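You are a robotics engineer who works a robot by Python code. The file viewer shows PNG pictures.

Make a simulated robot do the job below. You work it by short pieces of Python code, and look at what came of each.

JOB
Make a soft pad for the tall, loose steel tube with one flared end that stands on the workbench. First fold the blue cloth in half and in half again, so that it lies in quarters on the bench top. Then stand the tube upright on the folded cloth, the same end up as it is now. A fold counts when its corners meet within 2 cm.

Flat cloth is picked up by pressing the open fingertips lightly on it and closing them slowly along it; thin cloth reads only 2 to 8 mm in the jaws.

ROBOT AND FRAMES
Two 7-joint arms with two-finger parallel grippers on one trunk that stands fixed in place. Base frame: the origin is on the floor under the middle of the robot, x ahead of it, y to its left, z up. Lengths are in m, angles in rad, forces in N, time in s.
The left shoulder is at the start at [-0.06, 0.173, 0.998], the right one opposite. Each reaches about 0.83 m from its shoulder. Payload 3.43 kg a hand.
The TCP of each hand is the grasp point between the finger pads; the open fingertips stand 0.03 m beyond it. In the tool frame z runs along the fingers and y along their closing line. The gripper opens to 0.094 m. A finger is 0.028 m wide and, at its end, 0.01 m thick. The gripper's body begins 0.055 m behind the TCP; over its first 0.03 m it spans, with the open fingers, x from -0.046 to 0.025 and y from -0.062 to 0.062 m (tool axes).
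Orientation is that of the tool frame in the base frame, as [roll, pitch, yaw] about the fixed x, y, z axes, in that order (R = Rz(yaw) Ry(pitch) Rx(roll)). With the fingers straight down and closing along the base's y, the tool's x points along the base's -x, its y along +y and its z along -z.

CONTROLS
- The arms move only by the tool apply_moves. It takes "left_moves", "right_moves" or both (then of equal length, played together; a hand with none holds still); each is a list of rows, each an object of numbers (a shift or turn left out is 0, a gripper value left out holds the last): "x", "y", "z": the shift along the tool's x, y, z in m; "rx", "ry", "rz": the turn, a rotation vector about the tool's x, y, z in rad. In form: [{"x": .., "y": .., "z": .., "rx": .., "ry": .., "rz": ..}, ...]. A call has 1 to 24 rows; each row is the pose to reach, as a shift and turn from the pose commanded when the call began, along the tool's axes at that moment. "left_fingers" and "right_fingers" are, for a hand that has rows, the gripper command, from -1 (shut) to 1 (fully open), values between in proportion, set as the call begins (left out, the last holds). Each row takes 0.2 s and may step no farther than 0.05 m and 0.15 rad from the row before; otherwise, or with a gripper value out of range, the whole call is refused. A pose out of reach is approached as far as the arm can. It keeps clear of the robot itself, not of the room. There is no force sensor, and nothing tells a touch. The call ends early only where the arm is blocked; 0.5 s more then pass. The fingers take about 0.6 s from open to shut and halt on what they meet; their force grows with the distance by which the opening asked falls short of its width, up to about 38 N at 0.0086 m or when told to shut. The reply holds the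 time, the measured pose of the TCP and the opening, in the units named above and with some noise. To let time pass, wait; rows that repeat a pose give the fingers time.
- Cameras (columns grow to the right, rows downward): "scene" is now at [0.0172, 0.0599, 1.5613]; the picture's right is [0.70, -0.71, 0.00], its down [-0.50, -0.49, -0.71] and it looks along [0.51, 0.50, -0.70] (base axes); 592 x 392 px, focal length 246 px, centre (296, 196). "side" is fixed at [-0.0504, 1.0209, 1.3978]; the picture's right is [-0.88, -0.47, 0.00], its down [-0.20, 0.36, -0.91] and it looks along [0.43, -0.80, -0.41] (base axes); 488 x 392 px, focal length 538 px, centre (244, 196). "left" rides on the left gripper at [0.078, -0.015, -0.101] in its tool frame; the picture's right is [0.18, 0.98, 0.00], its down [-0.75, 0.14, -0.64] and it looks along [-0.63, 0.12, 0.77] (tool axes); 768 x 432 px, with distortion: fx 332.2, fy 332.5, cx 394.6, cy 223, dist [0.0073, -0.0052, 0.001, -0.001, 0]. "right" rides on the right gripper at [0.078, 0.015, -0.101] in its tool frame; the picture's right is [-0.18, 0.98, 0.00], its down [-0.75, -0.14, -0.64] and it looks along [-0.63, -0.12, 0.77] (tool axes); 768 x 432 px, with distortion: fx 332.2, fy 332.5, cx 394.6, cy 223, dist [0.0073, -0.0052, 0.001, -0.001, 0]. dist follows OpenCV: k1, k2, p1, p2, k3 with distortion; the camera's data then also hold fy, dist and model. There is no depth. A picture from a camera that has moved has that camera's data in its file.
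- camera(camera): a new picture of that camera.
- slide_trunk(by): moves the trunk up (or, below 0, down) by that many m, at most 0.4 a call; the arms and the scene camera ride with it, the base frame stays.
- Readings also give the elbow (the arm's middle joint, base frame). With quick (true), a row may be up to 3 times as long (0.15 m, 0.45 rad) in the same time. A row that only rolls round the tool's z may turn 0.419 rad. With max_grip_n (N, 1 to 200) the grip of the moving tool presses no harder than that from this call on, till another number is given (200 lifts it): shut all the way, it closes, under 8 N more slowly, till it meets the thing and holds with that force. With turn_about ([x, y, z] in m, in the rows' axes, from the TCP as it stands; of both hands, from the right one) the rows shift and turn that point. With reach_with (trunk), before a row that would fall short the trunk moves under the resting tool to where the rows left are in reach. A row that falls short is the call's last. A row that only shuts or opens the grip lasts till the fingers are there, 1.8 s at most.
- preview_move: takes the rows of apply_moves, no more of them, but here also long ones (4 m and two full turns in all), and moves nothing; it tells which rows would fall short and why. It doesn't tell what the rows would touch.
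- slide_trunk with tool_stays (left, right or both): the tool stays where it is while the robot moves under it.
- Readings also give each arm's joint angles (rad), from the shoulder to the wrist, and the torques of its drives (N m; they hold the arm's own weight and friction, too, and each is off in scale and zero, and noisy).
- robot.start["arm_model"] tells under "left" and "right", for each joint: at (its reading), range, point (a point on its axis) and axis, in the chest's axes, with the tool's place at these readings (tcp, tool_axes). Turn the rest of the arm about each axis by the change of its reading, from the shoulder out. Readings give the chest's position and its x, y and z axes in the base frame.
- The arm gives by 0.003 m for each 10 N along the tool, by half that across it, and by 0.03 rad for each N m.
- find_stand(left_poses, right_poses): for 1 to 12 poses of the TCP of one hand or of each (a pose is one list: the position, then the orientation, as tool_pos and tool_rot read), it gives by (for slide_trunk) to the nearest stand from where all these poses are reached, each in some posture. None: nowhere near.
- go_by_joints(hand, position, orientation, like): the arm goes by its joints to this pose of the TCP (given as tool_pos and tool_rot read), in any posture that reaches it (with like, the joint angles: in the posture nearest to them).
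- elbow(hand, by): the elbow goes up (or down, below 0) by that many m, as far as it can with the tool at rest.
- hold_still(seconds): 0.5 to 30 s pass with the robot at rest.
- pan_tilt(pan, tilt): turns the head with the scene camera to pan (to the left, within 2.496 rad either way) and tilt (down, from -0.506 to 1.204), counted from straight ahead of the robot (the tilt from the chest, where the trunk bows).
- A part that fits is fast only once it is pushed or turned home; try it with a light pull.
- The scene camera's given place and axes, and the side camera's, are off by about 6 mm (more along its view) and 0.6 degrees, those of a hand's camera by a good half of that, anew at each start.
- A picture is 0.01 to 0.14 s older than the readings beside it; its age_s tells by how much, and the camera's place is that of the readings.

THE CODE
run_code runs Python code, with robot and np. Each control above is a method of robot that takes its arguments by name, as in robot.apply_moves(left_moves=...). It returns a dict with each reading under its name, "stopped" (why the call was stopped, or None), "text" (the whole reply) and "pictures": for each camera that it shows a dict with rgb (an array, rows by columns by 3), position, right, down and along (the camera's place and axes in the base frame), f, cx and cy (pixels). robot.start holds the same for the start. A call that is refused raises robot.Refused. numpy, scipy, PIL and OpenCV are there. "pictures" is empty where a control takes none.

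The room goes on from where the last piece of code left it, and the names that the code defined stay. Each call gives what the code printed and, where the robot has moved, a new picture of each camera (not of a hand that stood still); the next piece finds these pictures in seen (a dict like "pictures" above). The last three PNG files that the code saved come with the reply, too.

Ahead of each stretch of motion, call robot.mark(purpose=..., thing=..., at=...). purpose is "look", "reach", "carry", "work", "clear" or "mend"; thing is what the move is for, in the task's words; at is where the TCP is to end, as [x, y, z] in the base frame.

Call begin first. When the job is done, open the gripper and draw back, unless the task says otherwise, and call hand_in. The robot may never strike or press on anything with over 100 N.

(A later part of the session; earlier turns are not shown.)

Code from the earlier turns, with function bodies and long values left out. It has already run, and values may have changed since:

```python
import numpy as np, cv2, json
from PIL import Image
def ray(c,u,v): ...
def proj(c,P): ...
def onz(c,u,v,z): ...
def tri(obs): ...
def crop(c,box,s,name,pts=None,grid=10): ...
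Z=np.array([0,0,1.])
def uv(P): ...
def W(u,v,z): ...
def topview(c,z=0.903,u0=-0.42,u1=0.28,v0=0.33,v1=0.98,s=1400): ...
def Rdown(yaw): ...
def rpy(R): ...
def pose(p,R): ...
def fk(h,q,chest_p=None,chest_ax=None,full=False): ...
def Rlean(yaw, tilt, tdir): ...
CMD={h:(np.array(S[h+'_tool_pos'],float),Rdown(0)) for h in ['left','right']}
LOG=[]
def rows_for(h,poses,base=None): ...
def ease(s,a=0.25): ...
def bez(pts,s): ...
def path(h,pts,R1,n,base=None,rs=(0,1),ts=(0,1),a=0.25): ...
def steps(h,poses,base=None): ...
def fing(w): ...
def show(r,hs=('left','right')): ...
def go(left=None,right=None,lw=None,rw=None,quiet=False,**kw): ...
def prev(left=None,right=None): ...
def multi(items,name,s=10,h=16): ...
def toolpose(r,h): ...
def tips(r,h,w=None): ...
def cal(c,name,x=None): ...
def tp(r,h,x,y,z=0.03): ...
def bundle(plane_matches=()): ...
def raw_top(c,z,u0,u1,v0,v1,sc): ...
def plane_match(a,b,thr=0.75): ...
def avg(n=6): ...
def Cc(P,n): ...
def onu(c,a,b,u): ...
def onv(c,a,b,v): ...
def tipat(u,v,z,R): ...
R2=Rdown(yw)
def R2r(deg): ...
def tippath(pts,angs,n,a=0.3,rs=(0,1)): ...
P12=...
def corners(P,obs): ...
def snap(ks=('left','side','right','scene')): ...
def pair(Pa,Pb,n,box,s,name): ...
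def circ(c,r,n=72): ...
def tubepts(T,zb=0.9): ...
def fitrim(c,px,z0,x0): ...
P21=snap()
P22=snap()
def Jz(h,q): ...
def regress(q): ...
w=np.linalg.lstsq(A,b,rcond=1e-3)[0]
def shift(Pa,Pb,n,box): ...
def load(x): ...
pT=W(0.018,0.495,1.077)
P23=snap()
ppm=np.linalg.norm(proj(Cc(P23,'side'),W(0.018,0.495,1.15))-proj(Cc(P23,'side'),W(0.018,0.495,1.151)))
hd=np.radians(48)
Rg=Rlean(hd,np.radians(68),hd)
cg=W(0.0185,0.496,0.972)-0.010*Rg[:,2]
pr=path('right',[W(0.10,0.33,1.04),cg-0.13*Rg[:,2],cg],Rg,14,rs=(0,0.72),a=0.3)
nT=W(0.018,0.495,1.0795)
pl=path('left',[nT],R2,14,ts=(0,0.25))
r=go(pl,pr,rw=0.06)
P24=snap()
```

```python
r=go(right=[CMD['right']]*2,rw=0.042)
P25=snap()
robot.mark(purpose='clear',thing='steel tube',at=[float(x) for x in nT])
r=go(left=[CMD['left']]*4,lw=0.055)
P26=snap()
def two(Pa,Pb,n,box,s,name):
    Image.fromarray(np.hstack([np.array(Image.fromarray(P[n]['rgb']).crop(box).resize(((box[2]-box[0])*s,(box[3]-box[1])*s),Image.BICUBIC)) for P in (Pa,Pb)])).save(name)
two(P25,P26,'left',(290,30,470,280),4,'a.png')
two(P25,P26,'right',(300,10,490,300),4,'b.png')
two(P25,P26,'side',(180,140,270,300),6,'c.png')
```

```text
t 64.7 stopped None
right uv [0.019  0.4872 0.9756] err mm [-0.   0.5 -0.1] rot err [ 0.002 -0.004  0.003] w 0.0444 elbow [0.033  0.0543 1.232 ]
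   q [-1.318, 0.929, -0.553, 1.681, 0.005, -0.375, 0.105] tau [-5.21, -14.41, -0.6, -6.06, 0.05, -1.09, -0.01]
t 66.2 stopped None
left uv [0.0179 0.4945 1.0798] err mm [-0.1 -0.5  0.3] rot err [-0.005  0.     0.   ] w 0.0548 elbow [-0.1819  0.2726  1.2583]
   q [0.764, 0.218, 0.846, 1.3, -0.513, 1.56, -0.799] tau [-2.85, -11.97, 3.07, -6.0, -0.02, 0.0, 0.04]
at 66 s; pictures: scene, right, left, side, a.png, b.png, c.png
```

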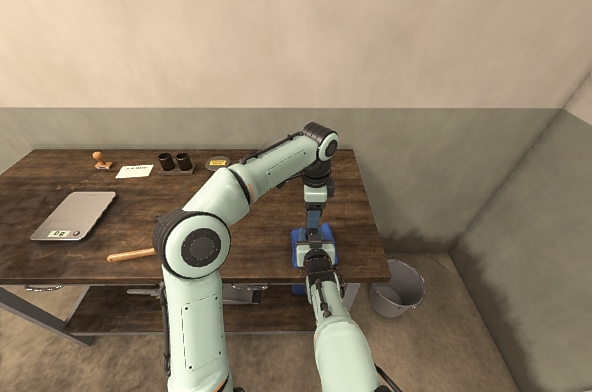

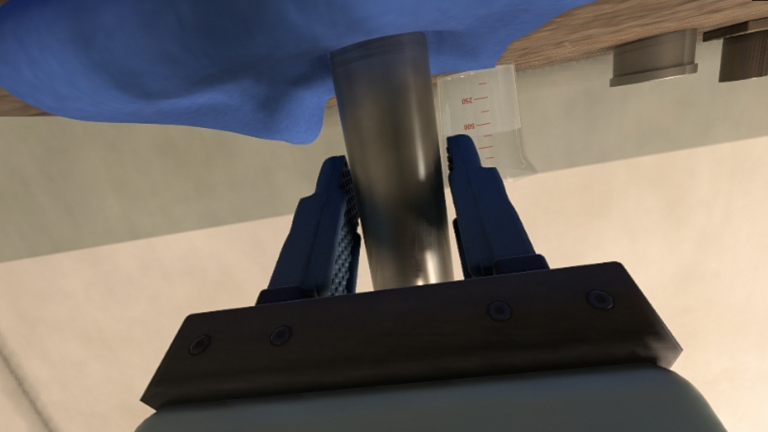

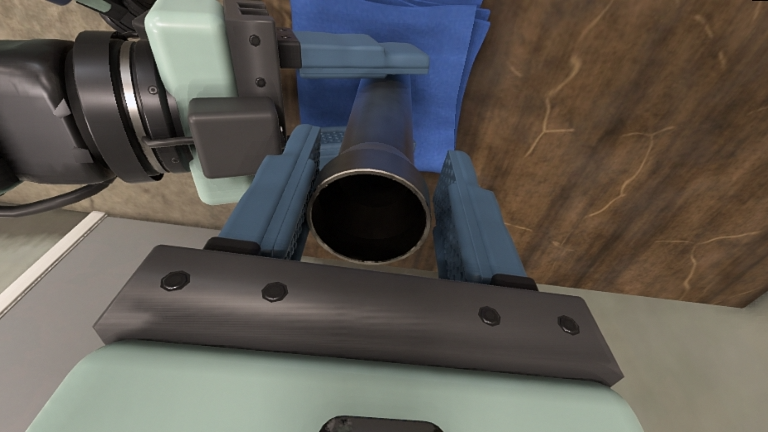

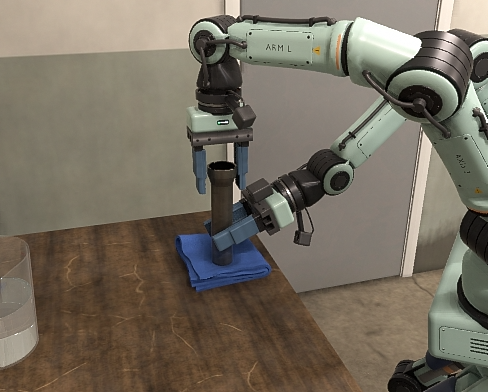

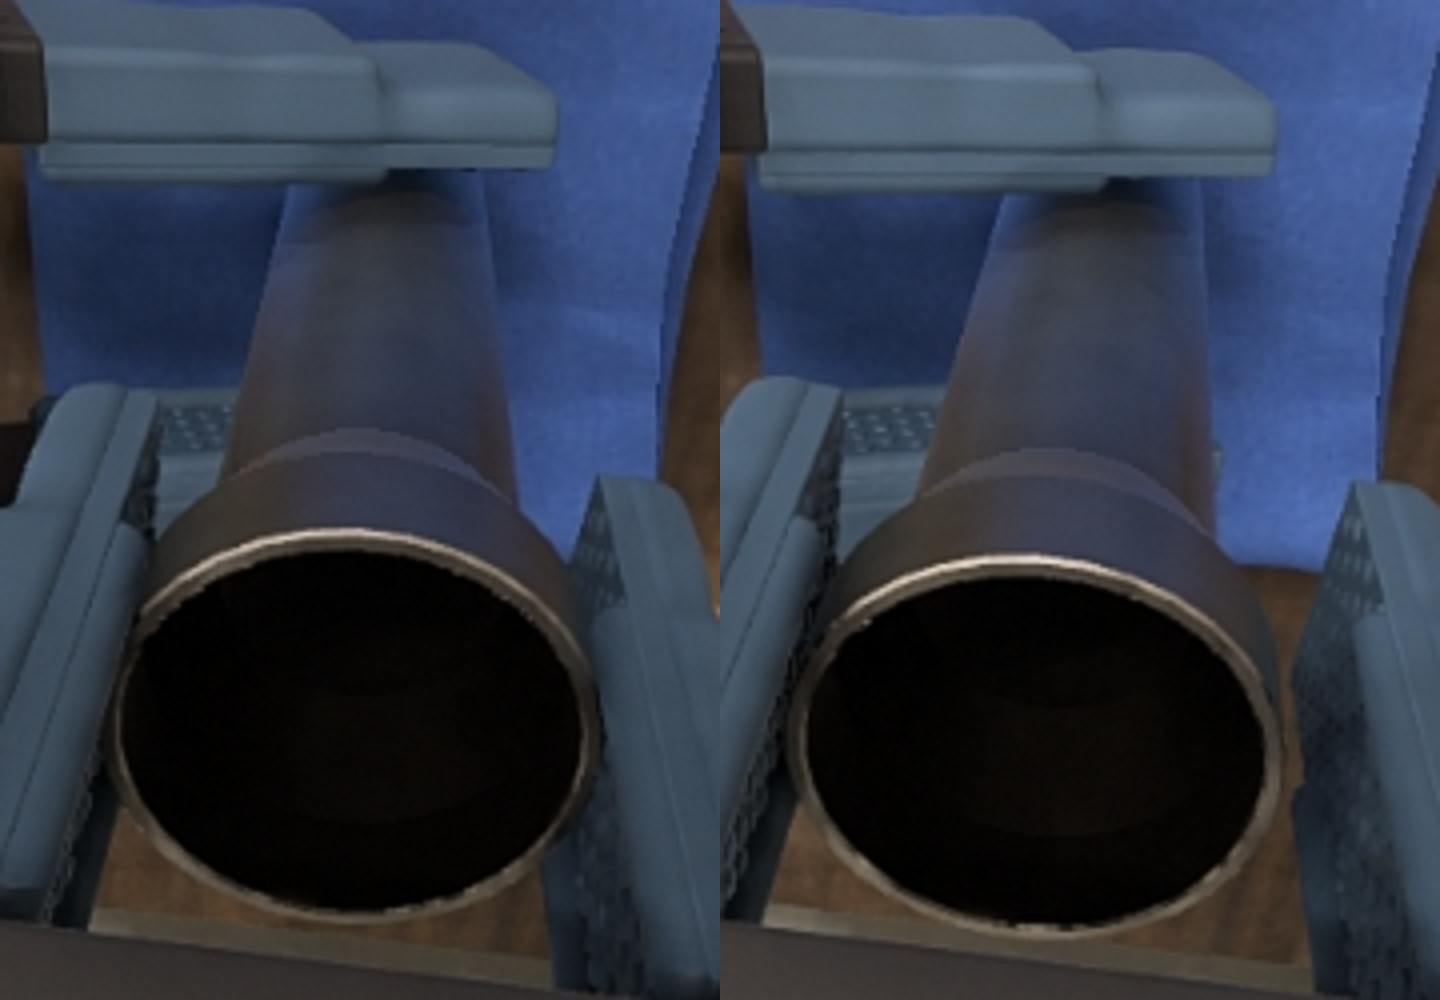

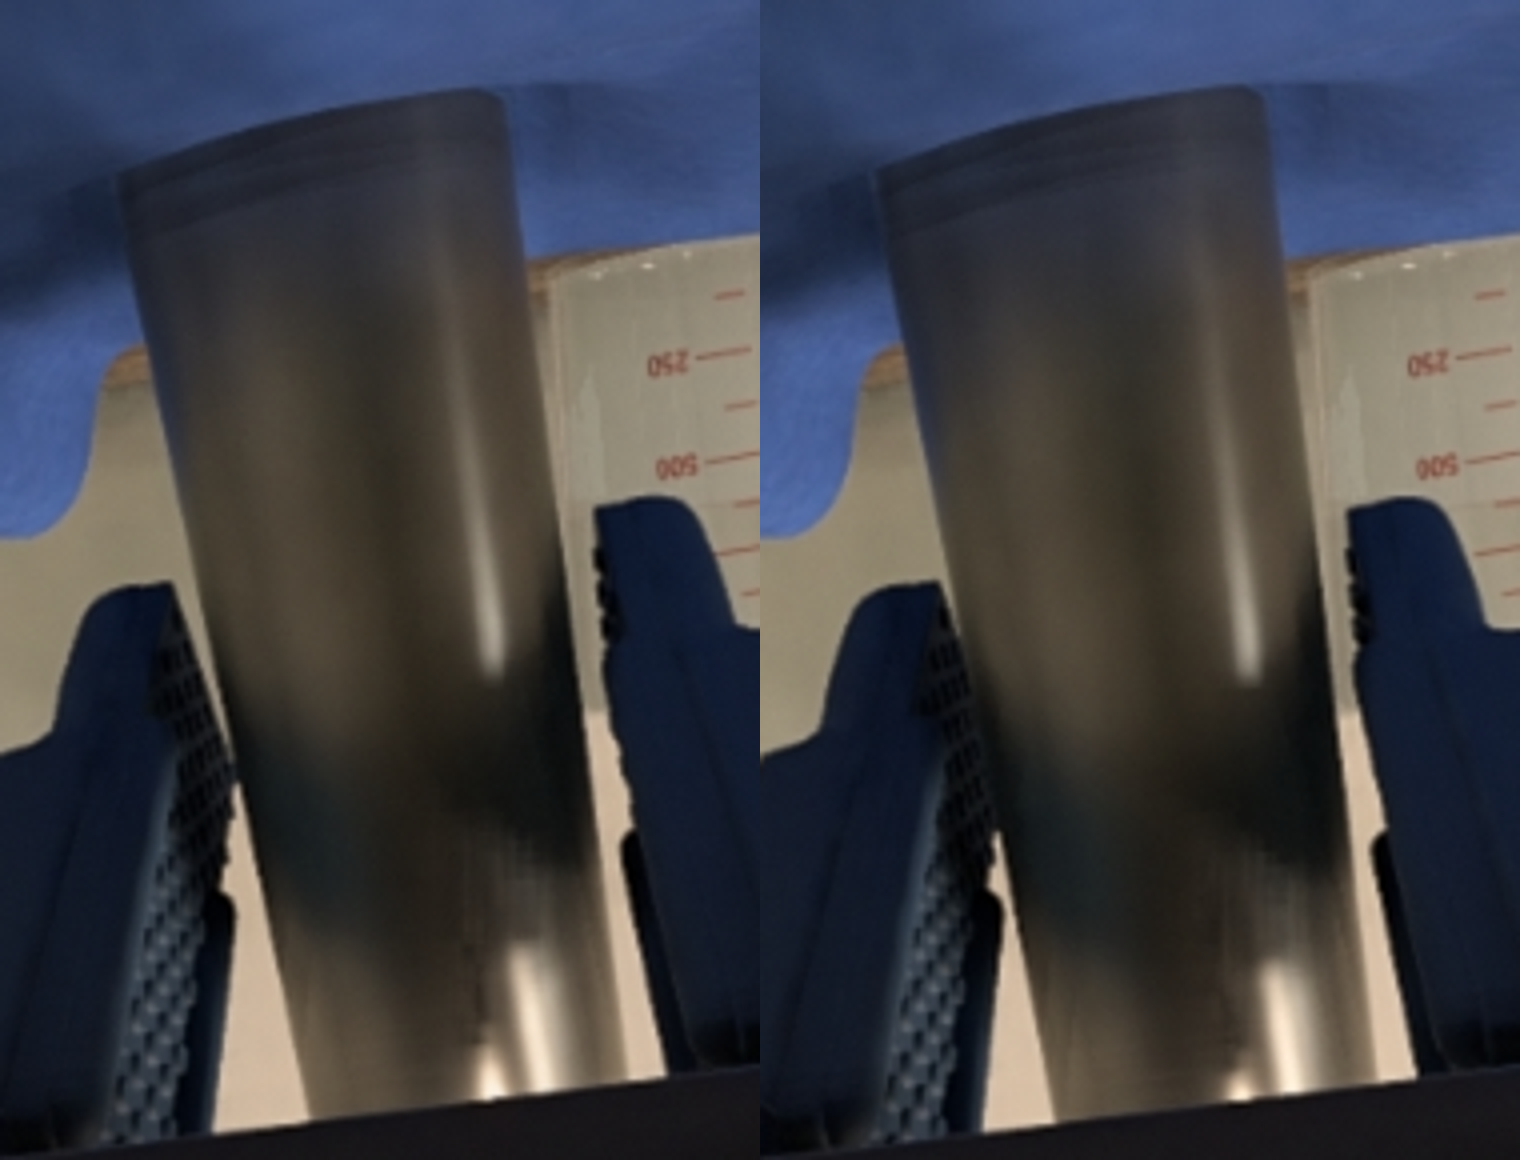

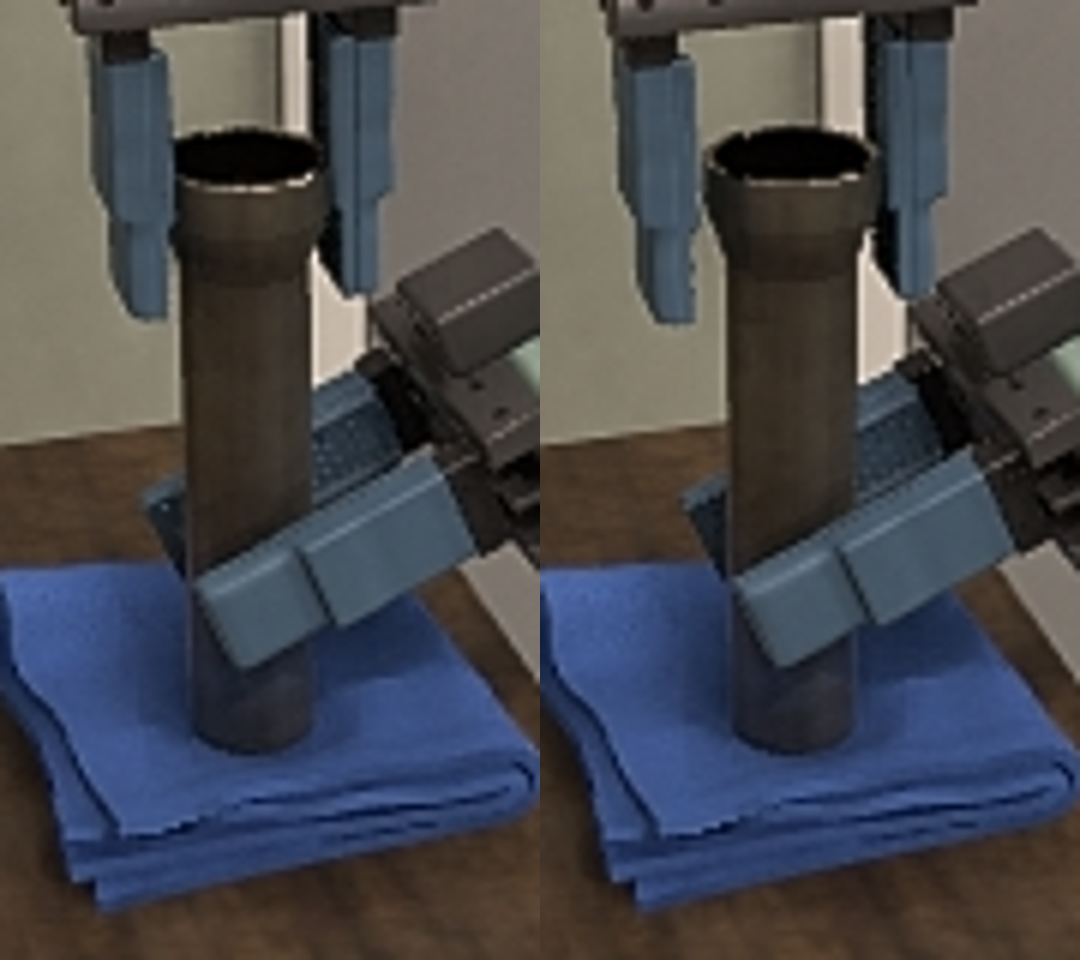

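```python
r=go(left=[CMD['left']]*4,lw=0.063)
P27=snap()
two(P26,P27,'left',(270,30,470,280),3,'a.png')
two(P26,P27,'right',(300,10,490,300),3,'b.png')
two(P26,P27,'side',(180,140,270,300),5,'c.png')
for Pa,Pb in [(P25,P26),(P26,P27)]:
    print('left rim px',shift(Pa,Pb,'left',(340,155,410,185)),'side',shift(Pa,Pb,'side',(212,160,231,175)))
```

```text
t 67.4 stopped None
left uv [0.0178 0.4944 1.0798] err mm [-0.2 -0.6  0.3] rot err [-0.005  0.     0.   ] w 0.0627 elbow [-0.1819  0.2726  1.2583]
   q [0.764, 0.218, 0.846, 1.3, -0.513, 1.56, -0.799] tau [-2.91, -12.09, 3.06, -5.99, -0.03, -0.02, 0.02]
left rim px [-11.08     6.5941] side [ 0.7514 -0.2926]
left rim px [0.0438 0.4186] side [ 0.0205 -0.0495]
at 67 s; pictures: scene, left, side, a.png, b.png, c.png
```

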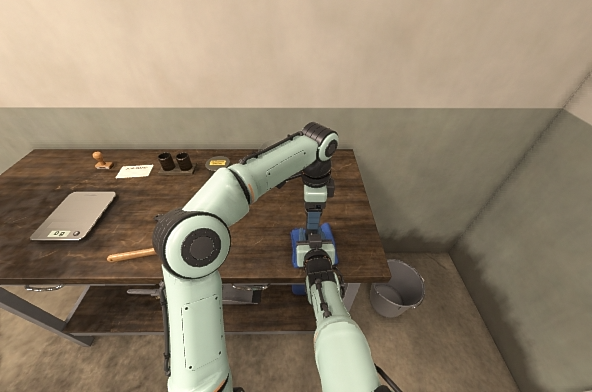

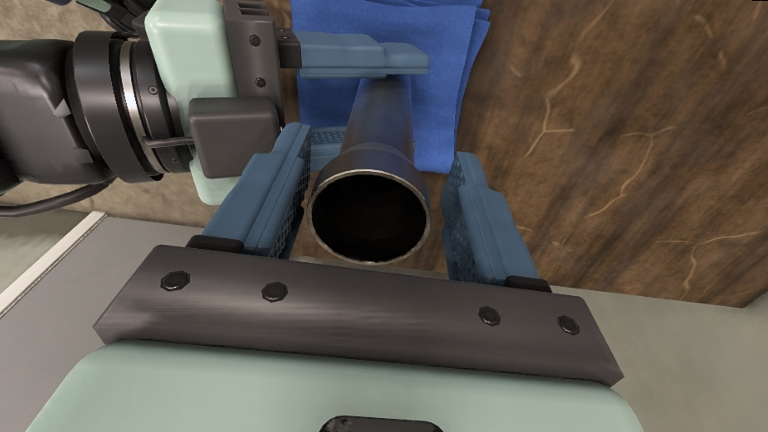

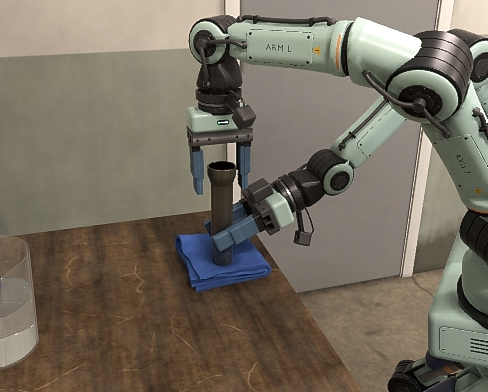

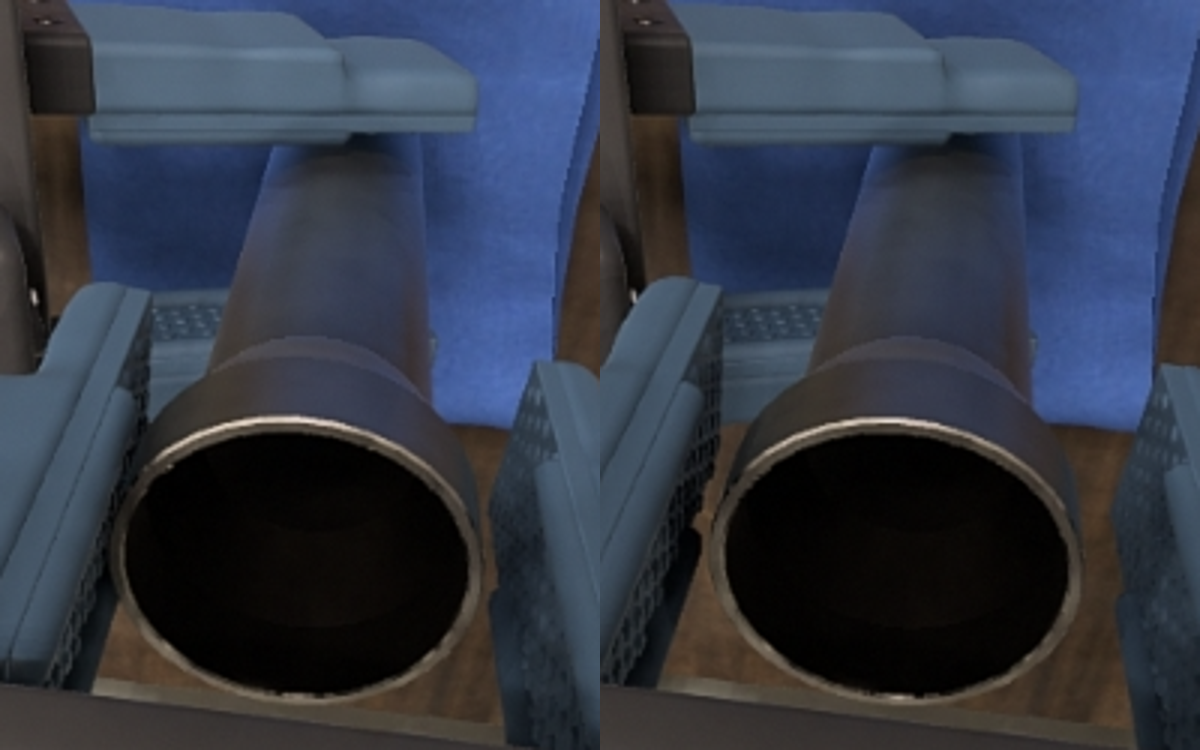

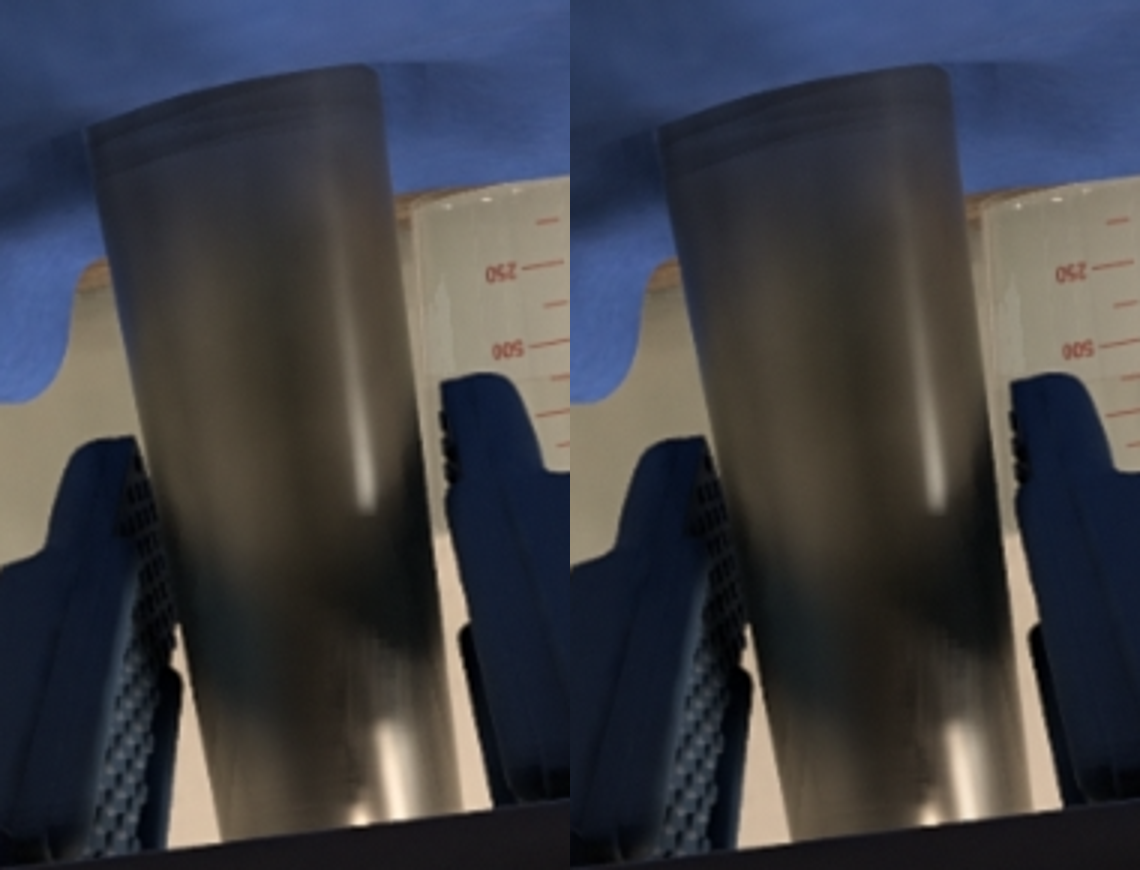

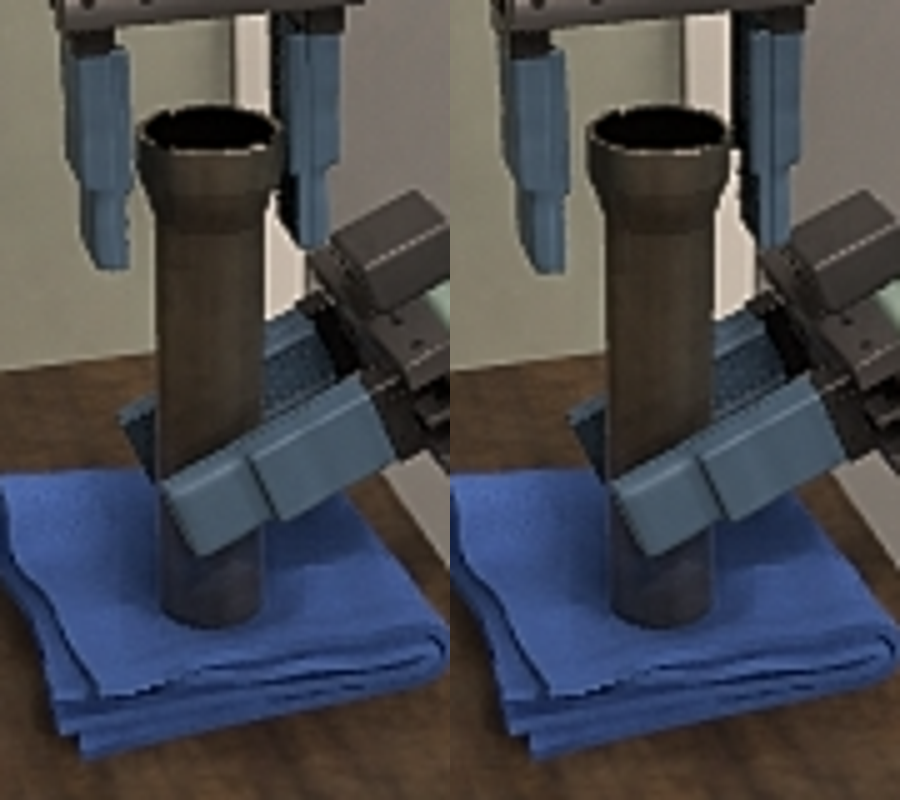

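```python
r=go(right=[CMD['right']]*5,rw=0.052)
P28=snap()
two(P27,P28,'left',(270,30,470,280),3,'a.png')
two(P27,P28,'right',(300,10,490,300),3,'b.png')
print('left rim px',shift(P27,P28,'left',(340,155,410,185)),'side',shift(P27,P28,'side',(212,160,231,175)))
```

```text
t 68.8 stopped None
right uv [0.019  0.4872 0.9756] err mm [-0.   0.5 -0.1] rot err [ 0.002 -0.004  0.003] w 0.0519 elbow [0.0345 0.0554 1.2321]
   q [-1.318, 0.929, -0.553, 1.681, 0.005, -0.375, 0.105] tau [-4.9, -14.33, -1.07, -5.79, 0.07, -1.02, 0.02]
left rim px [ 0.0278 -0.007 ] side [-0.0206 -0.0016]
at 69 s; pictures: scene, right, side, a.png, b.png
```

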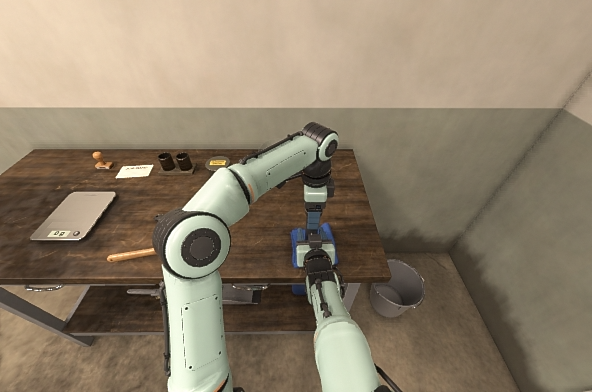

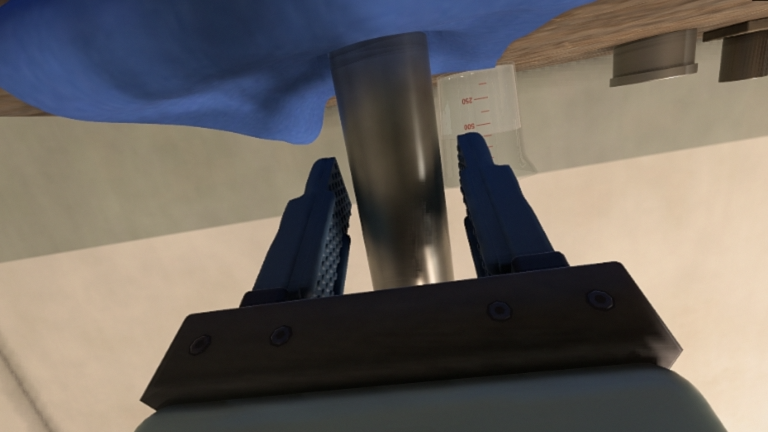

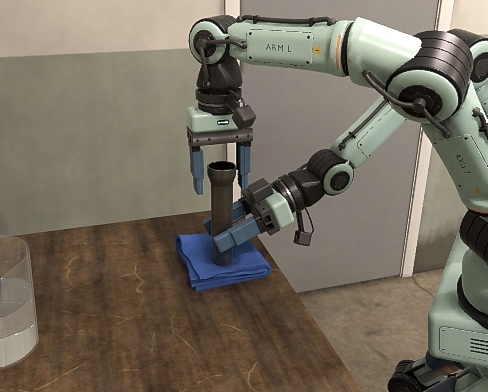

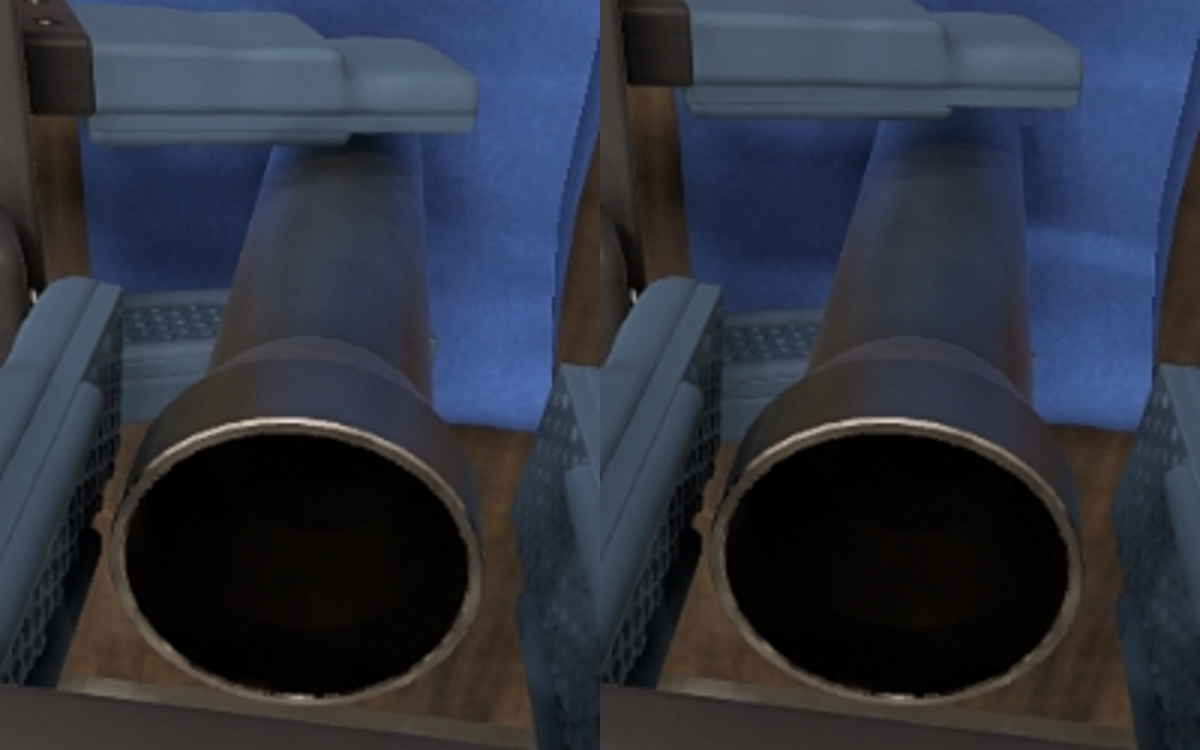

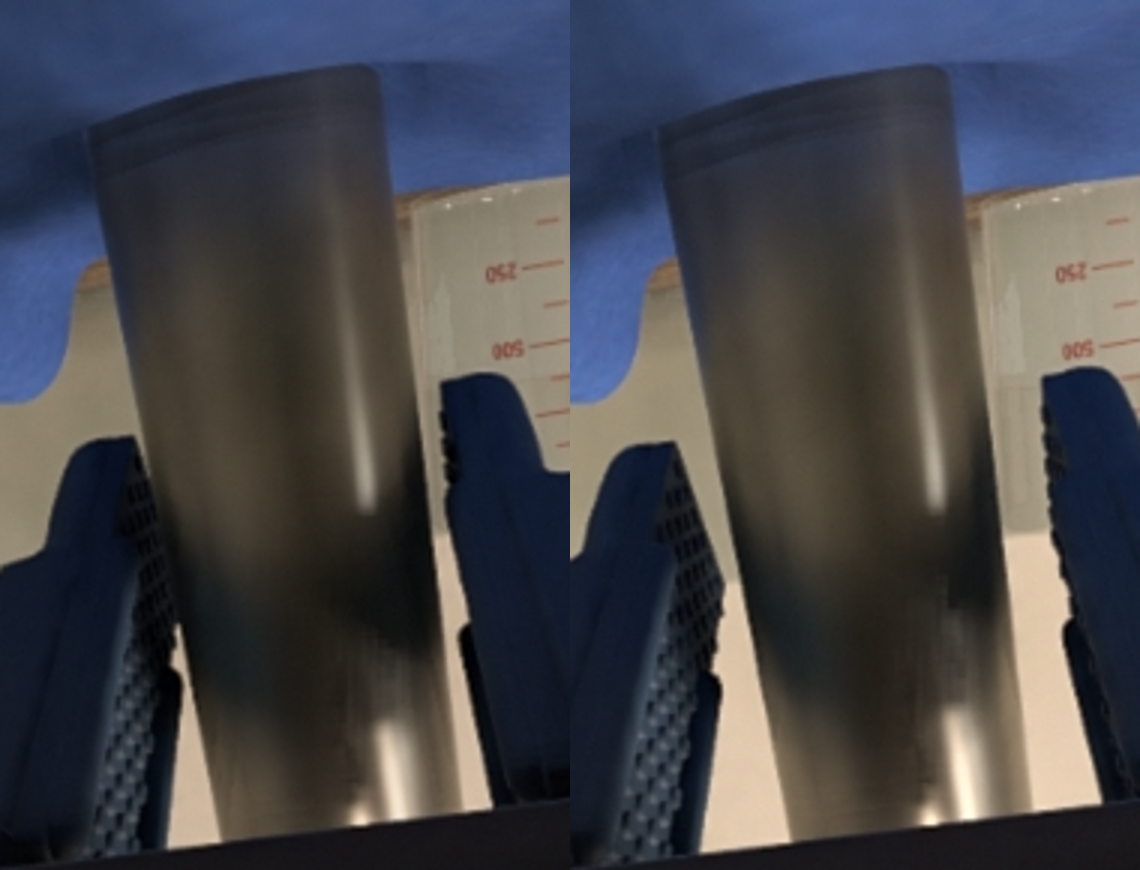

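```python
pL=CMD['left'][0]; pR=CMD['right'][0]
l1=pL+W(0,-0.003,0.062); r1_=pR-0.075*Rg[:,2]
pl=path('left',[l1],R2,6,a=0.35); pr=path('right',[r1_],Rg,6,a=0.35)
fL=W(-0.09,0.44,1.18); fR=W(0.10,0.29,1.06); RfR=Rlean(hd,np.radians(45),hd)
# one flowing path: straight off the tube first, then away
pl=path('left',[pL+Z*0.085,pL+Z*0.10,pL+W(-0.03,-0.015,0.105),fL],R2,12,a=0.3)
pr=path('right',[pR-0.09*Rg[:,2],pR-0.15*Rg[:,2],fR],RfR,12,a=0.3,rs=(0.4,1))
for (a,_),(b,_) in zip(pl,pr): print(np.round(uv(a),3),np.round(uv(b),3))
print(steps('left',pl),steps('right',pr)); x=prev(pl,pr)
if 'every row is in reach' in x['text']:
    robot.mark(purpose='clear',thing='steel tube',at=[float(x) for x in fL])
    r=go(pl,pr,lw=0.082,rw=0.094)
    P29=snap()
    crop(P29['side'],(160,140,290,305),7,'a.png',grid=5)
    crop(P29['left'],(330,40,520,260),5,'b.png')
    crop(P29['scene'],(280,190,350,275),12,'c.png',grid=5)
    print('side',shift(P28,P29,'side',(212,160,231,175)))
```

```text
[0.018 0.495 1.085] [0.019 0.483 0.977]
[0.018 0.495 1.1  ] [0.02  0.471 0.982]
[0.018 0.495 1.122] [0.021 0.451 0.99 ]
[0.016 0.494 1.144] [0.023 0.426 1.   ]
[0.012 0.492 1.16 ] [0.027 0.402 1.01 ]
[0.004 0.488 1.171] [0.033 0.379 1.02 ]
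[-0.009  0.482  1.177] [0.043 0.357 1.029]
[-0.027  0.472  1.18 ] [0.055 0.336 1.039]
[-0.05   0.461  1.181] [0.072 0.316 1.048]
[-0.071  0.45   1.181] [0.086 0.301 1.055]
[-0.085  0.443  1.18 ] [0.096 0.293 1.059]
[-0.09  0.44  1.18] [0.1  0.29 1.06]
(np.float64(0.025849750522040534), 1.6175939314675688e-16) (np.float64(0.027084825589795268), 0.0796479618965666)
every row is in reach
t 71.8 stopped None
left uv [-0.09    0.4396  1.1801] err mm [-0.  -0.4  0.1] rot err [-0.006 -0.002  0.   ] w 0.0815 elbow [-0.1882  0.17    1.312 ]
   q [0.934, -0.182, 0.583, 1.318, -0.171, 1.714, -1.223] tau [-1.45, -8.79, 0.54, -6.29, -0.06, -0.06, 0.01]
right uv [0.1013 0.2906 1.061 ] err mm [1.3 0.6 1. ] rot err [-0.001  0.     0.001] w 0.0939 elbow [ 0.1059 -0.1311  1.3204]
   q [-1.911, 0.304, -1.141, 2.086, 0.026, 0.283, -0.143] tau [-3.22, -2.5, 0.28, -6.55, -0.04, -0.69, 0.01]
side [0.0179 0.0499]
at 72 s; pictures: scene, right, left, side, a.png, b.png, c.png
```

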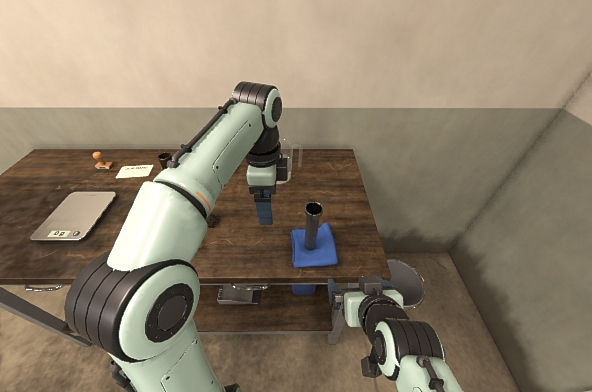

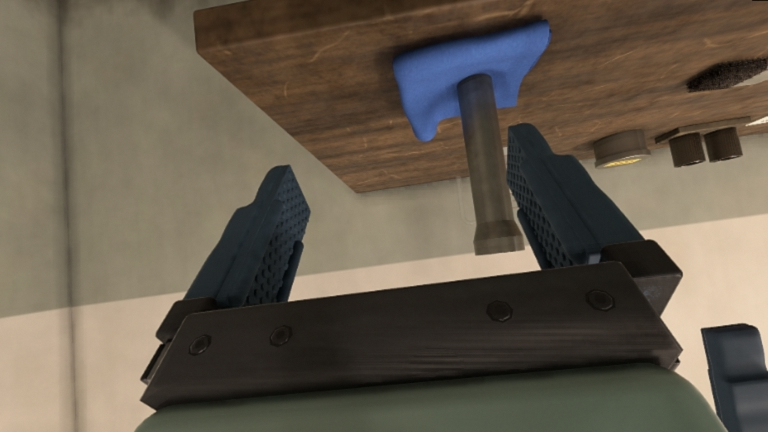

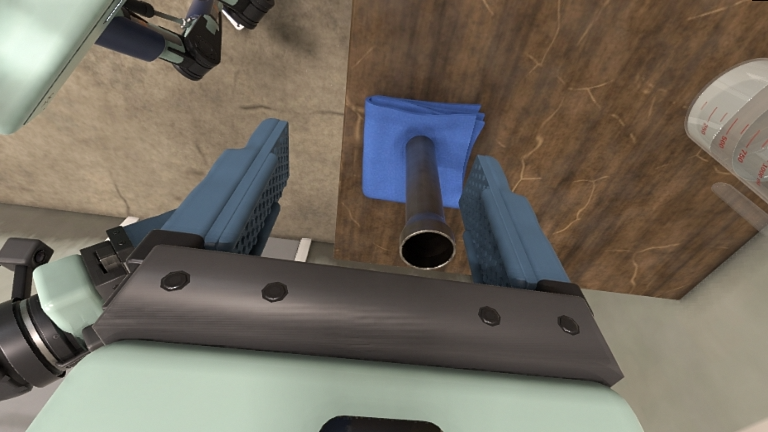

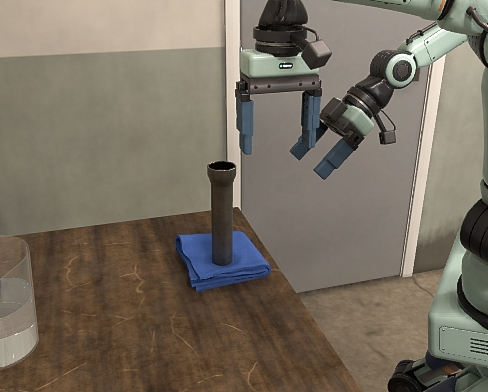

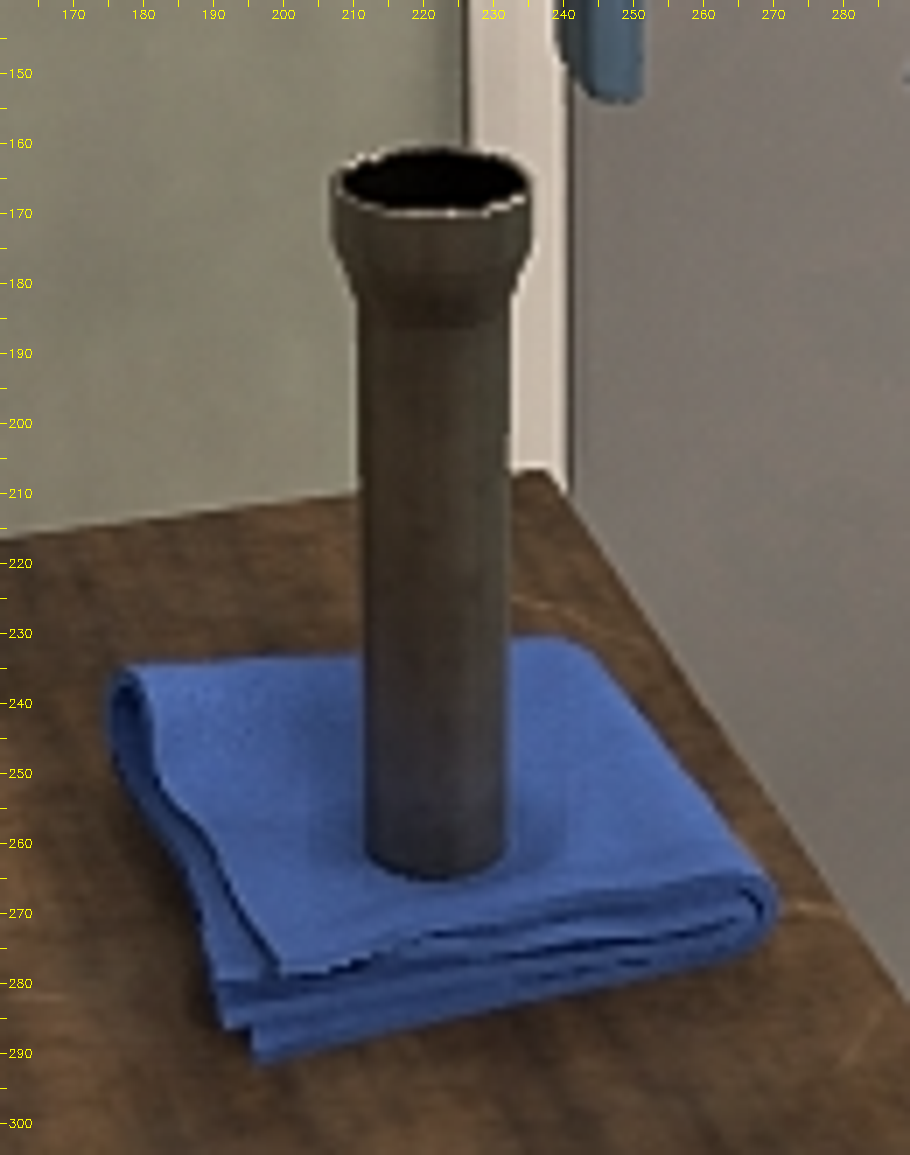

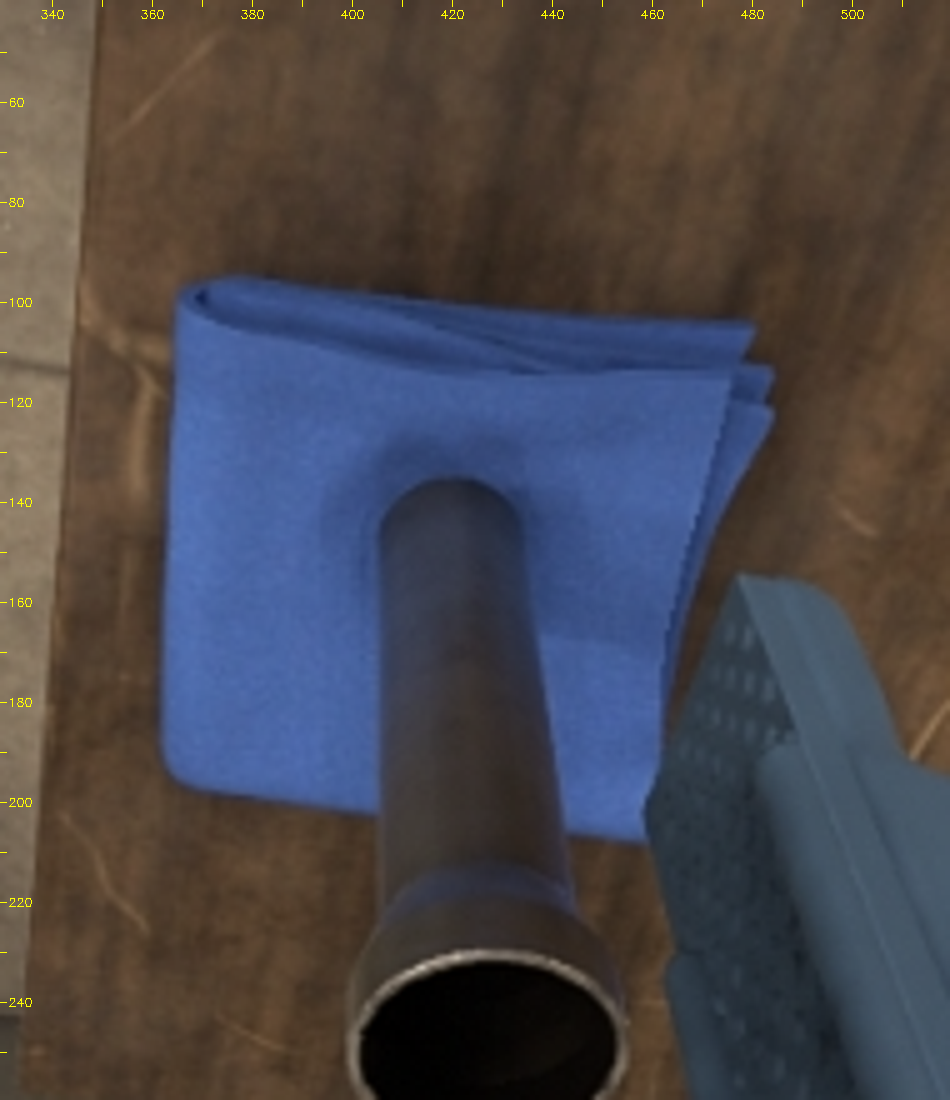

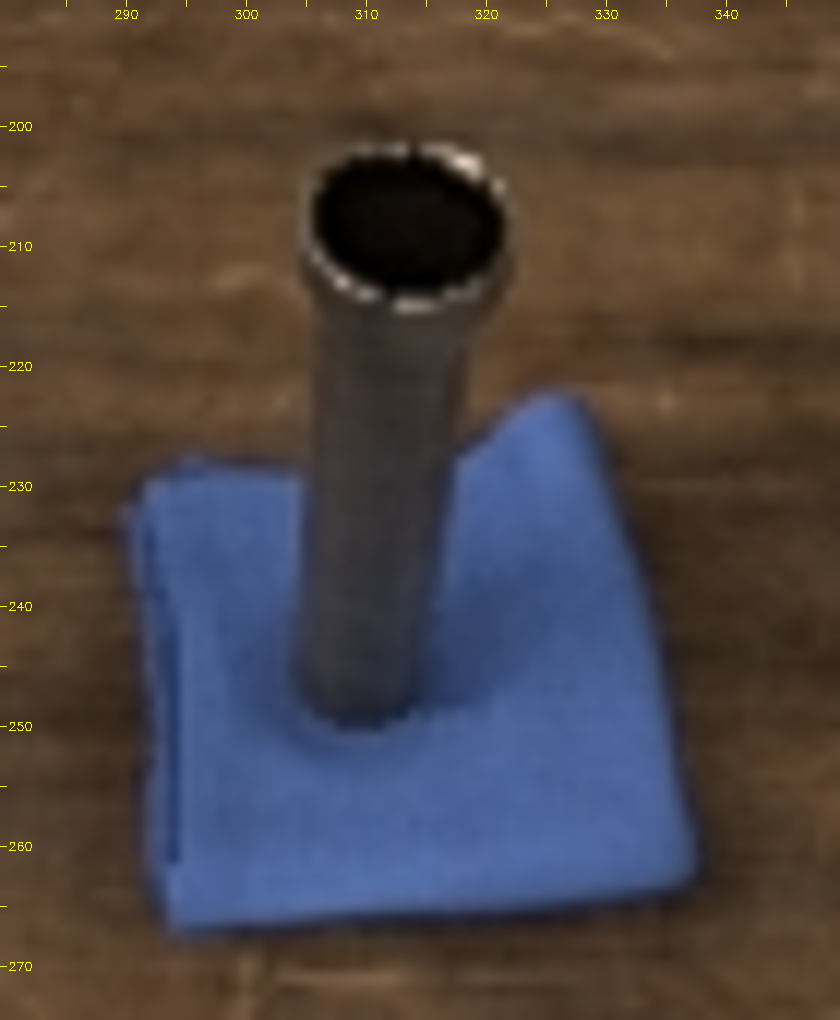

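```python
K=corners(P29,{'A':[('side',195.6,289.6),('left',480.2,105.3)],'B':[('side',191,284.4),('left',484.3,114)],'C':[('side',190,278),('left',484.3,121.8)],'D':[('side',199,277),('left',475.7,114.3)]})
top=tri([(Cc(P29,'side'),221.2,165.3),(Cc(P29,'scene'),313.3,208.3),(Cc(P29,'left'),427,249)])[0]
bs=onz(Cc(P29,'left'),420,148,0.915); bs2=onz(Cc(P29,'side'),221.7,260.5,0.915)
print(uv(top),uv(bs),uv(bs2),np.degrees(np.arctan(np.linalg.norm((top-bs)[:2])/(top-bs)[2])))
r=robot.hold_still(seconds=2)
P30=snap()
print('drift px',shift(P29,P30,'left',(398,228,458,272)),shift(P29,P30,'side',(208,158,236,178)))
Image.fromarray(np.vstack([cv2.resize(P['scene']['rgb'][120:300,0:400],None,fx=3,fy=3,interpolation=cv2.INTER_CUBIC) for P in (P12,P30)])).save('a.png')
```

```text
A [-0.0438  0.5536  0.9043] [0.0006 0.0006]
B [-0.0371  0.5595  0.9111] [0.0006 0.0006]
C [-0.0315  0.5596  0.9198] [0.0006 0.0006]
D [-0.0395  0.5461  0.9239] [0.0009 0.0009]
{'AB': 8.8, 'AC': 13.7, 'AD': 8.7, 'BC': 5.7, 'BD': 13.6, 'CD': 15.7}
[0.0191 0.4912 1.0874] [0.0152 0.4946 0.915 ] [0.0141 0.4954 0.915 ] 1.7456051034271252
drift px [-0.132   0.0815] [0.0034 0.0031]
at 74 s; pictures: scene, side, a.png
```

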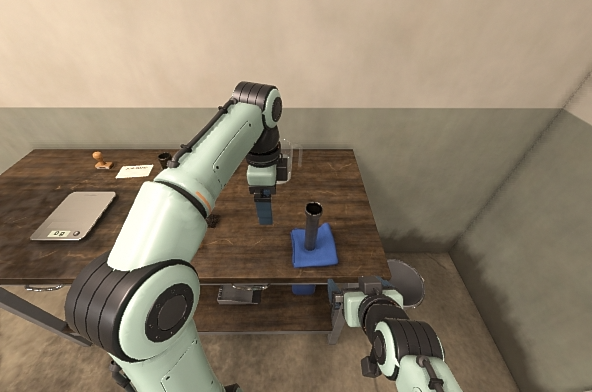

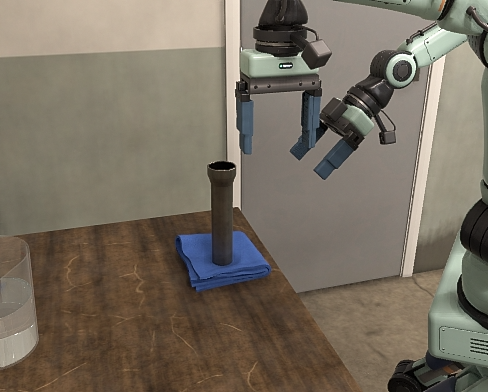

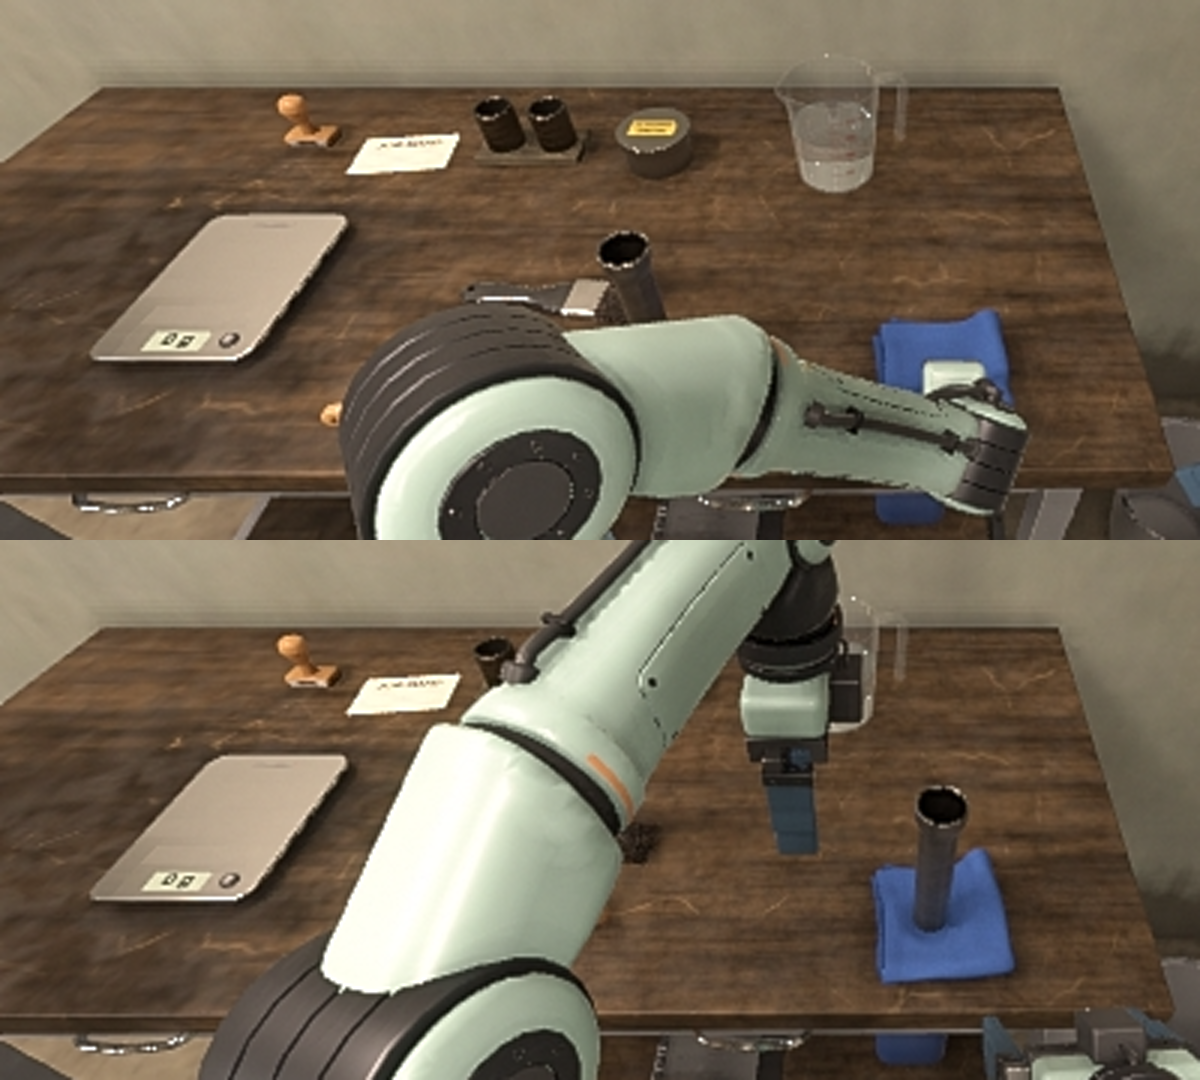

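Request:
hand_in()

```text
Handed in.
```

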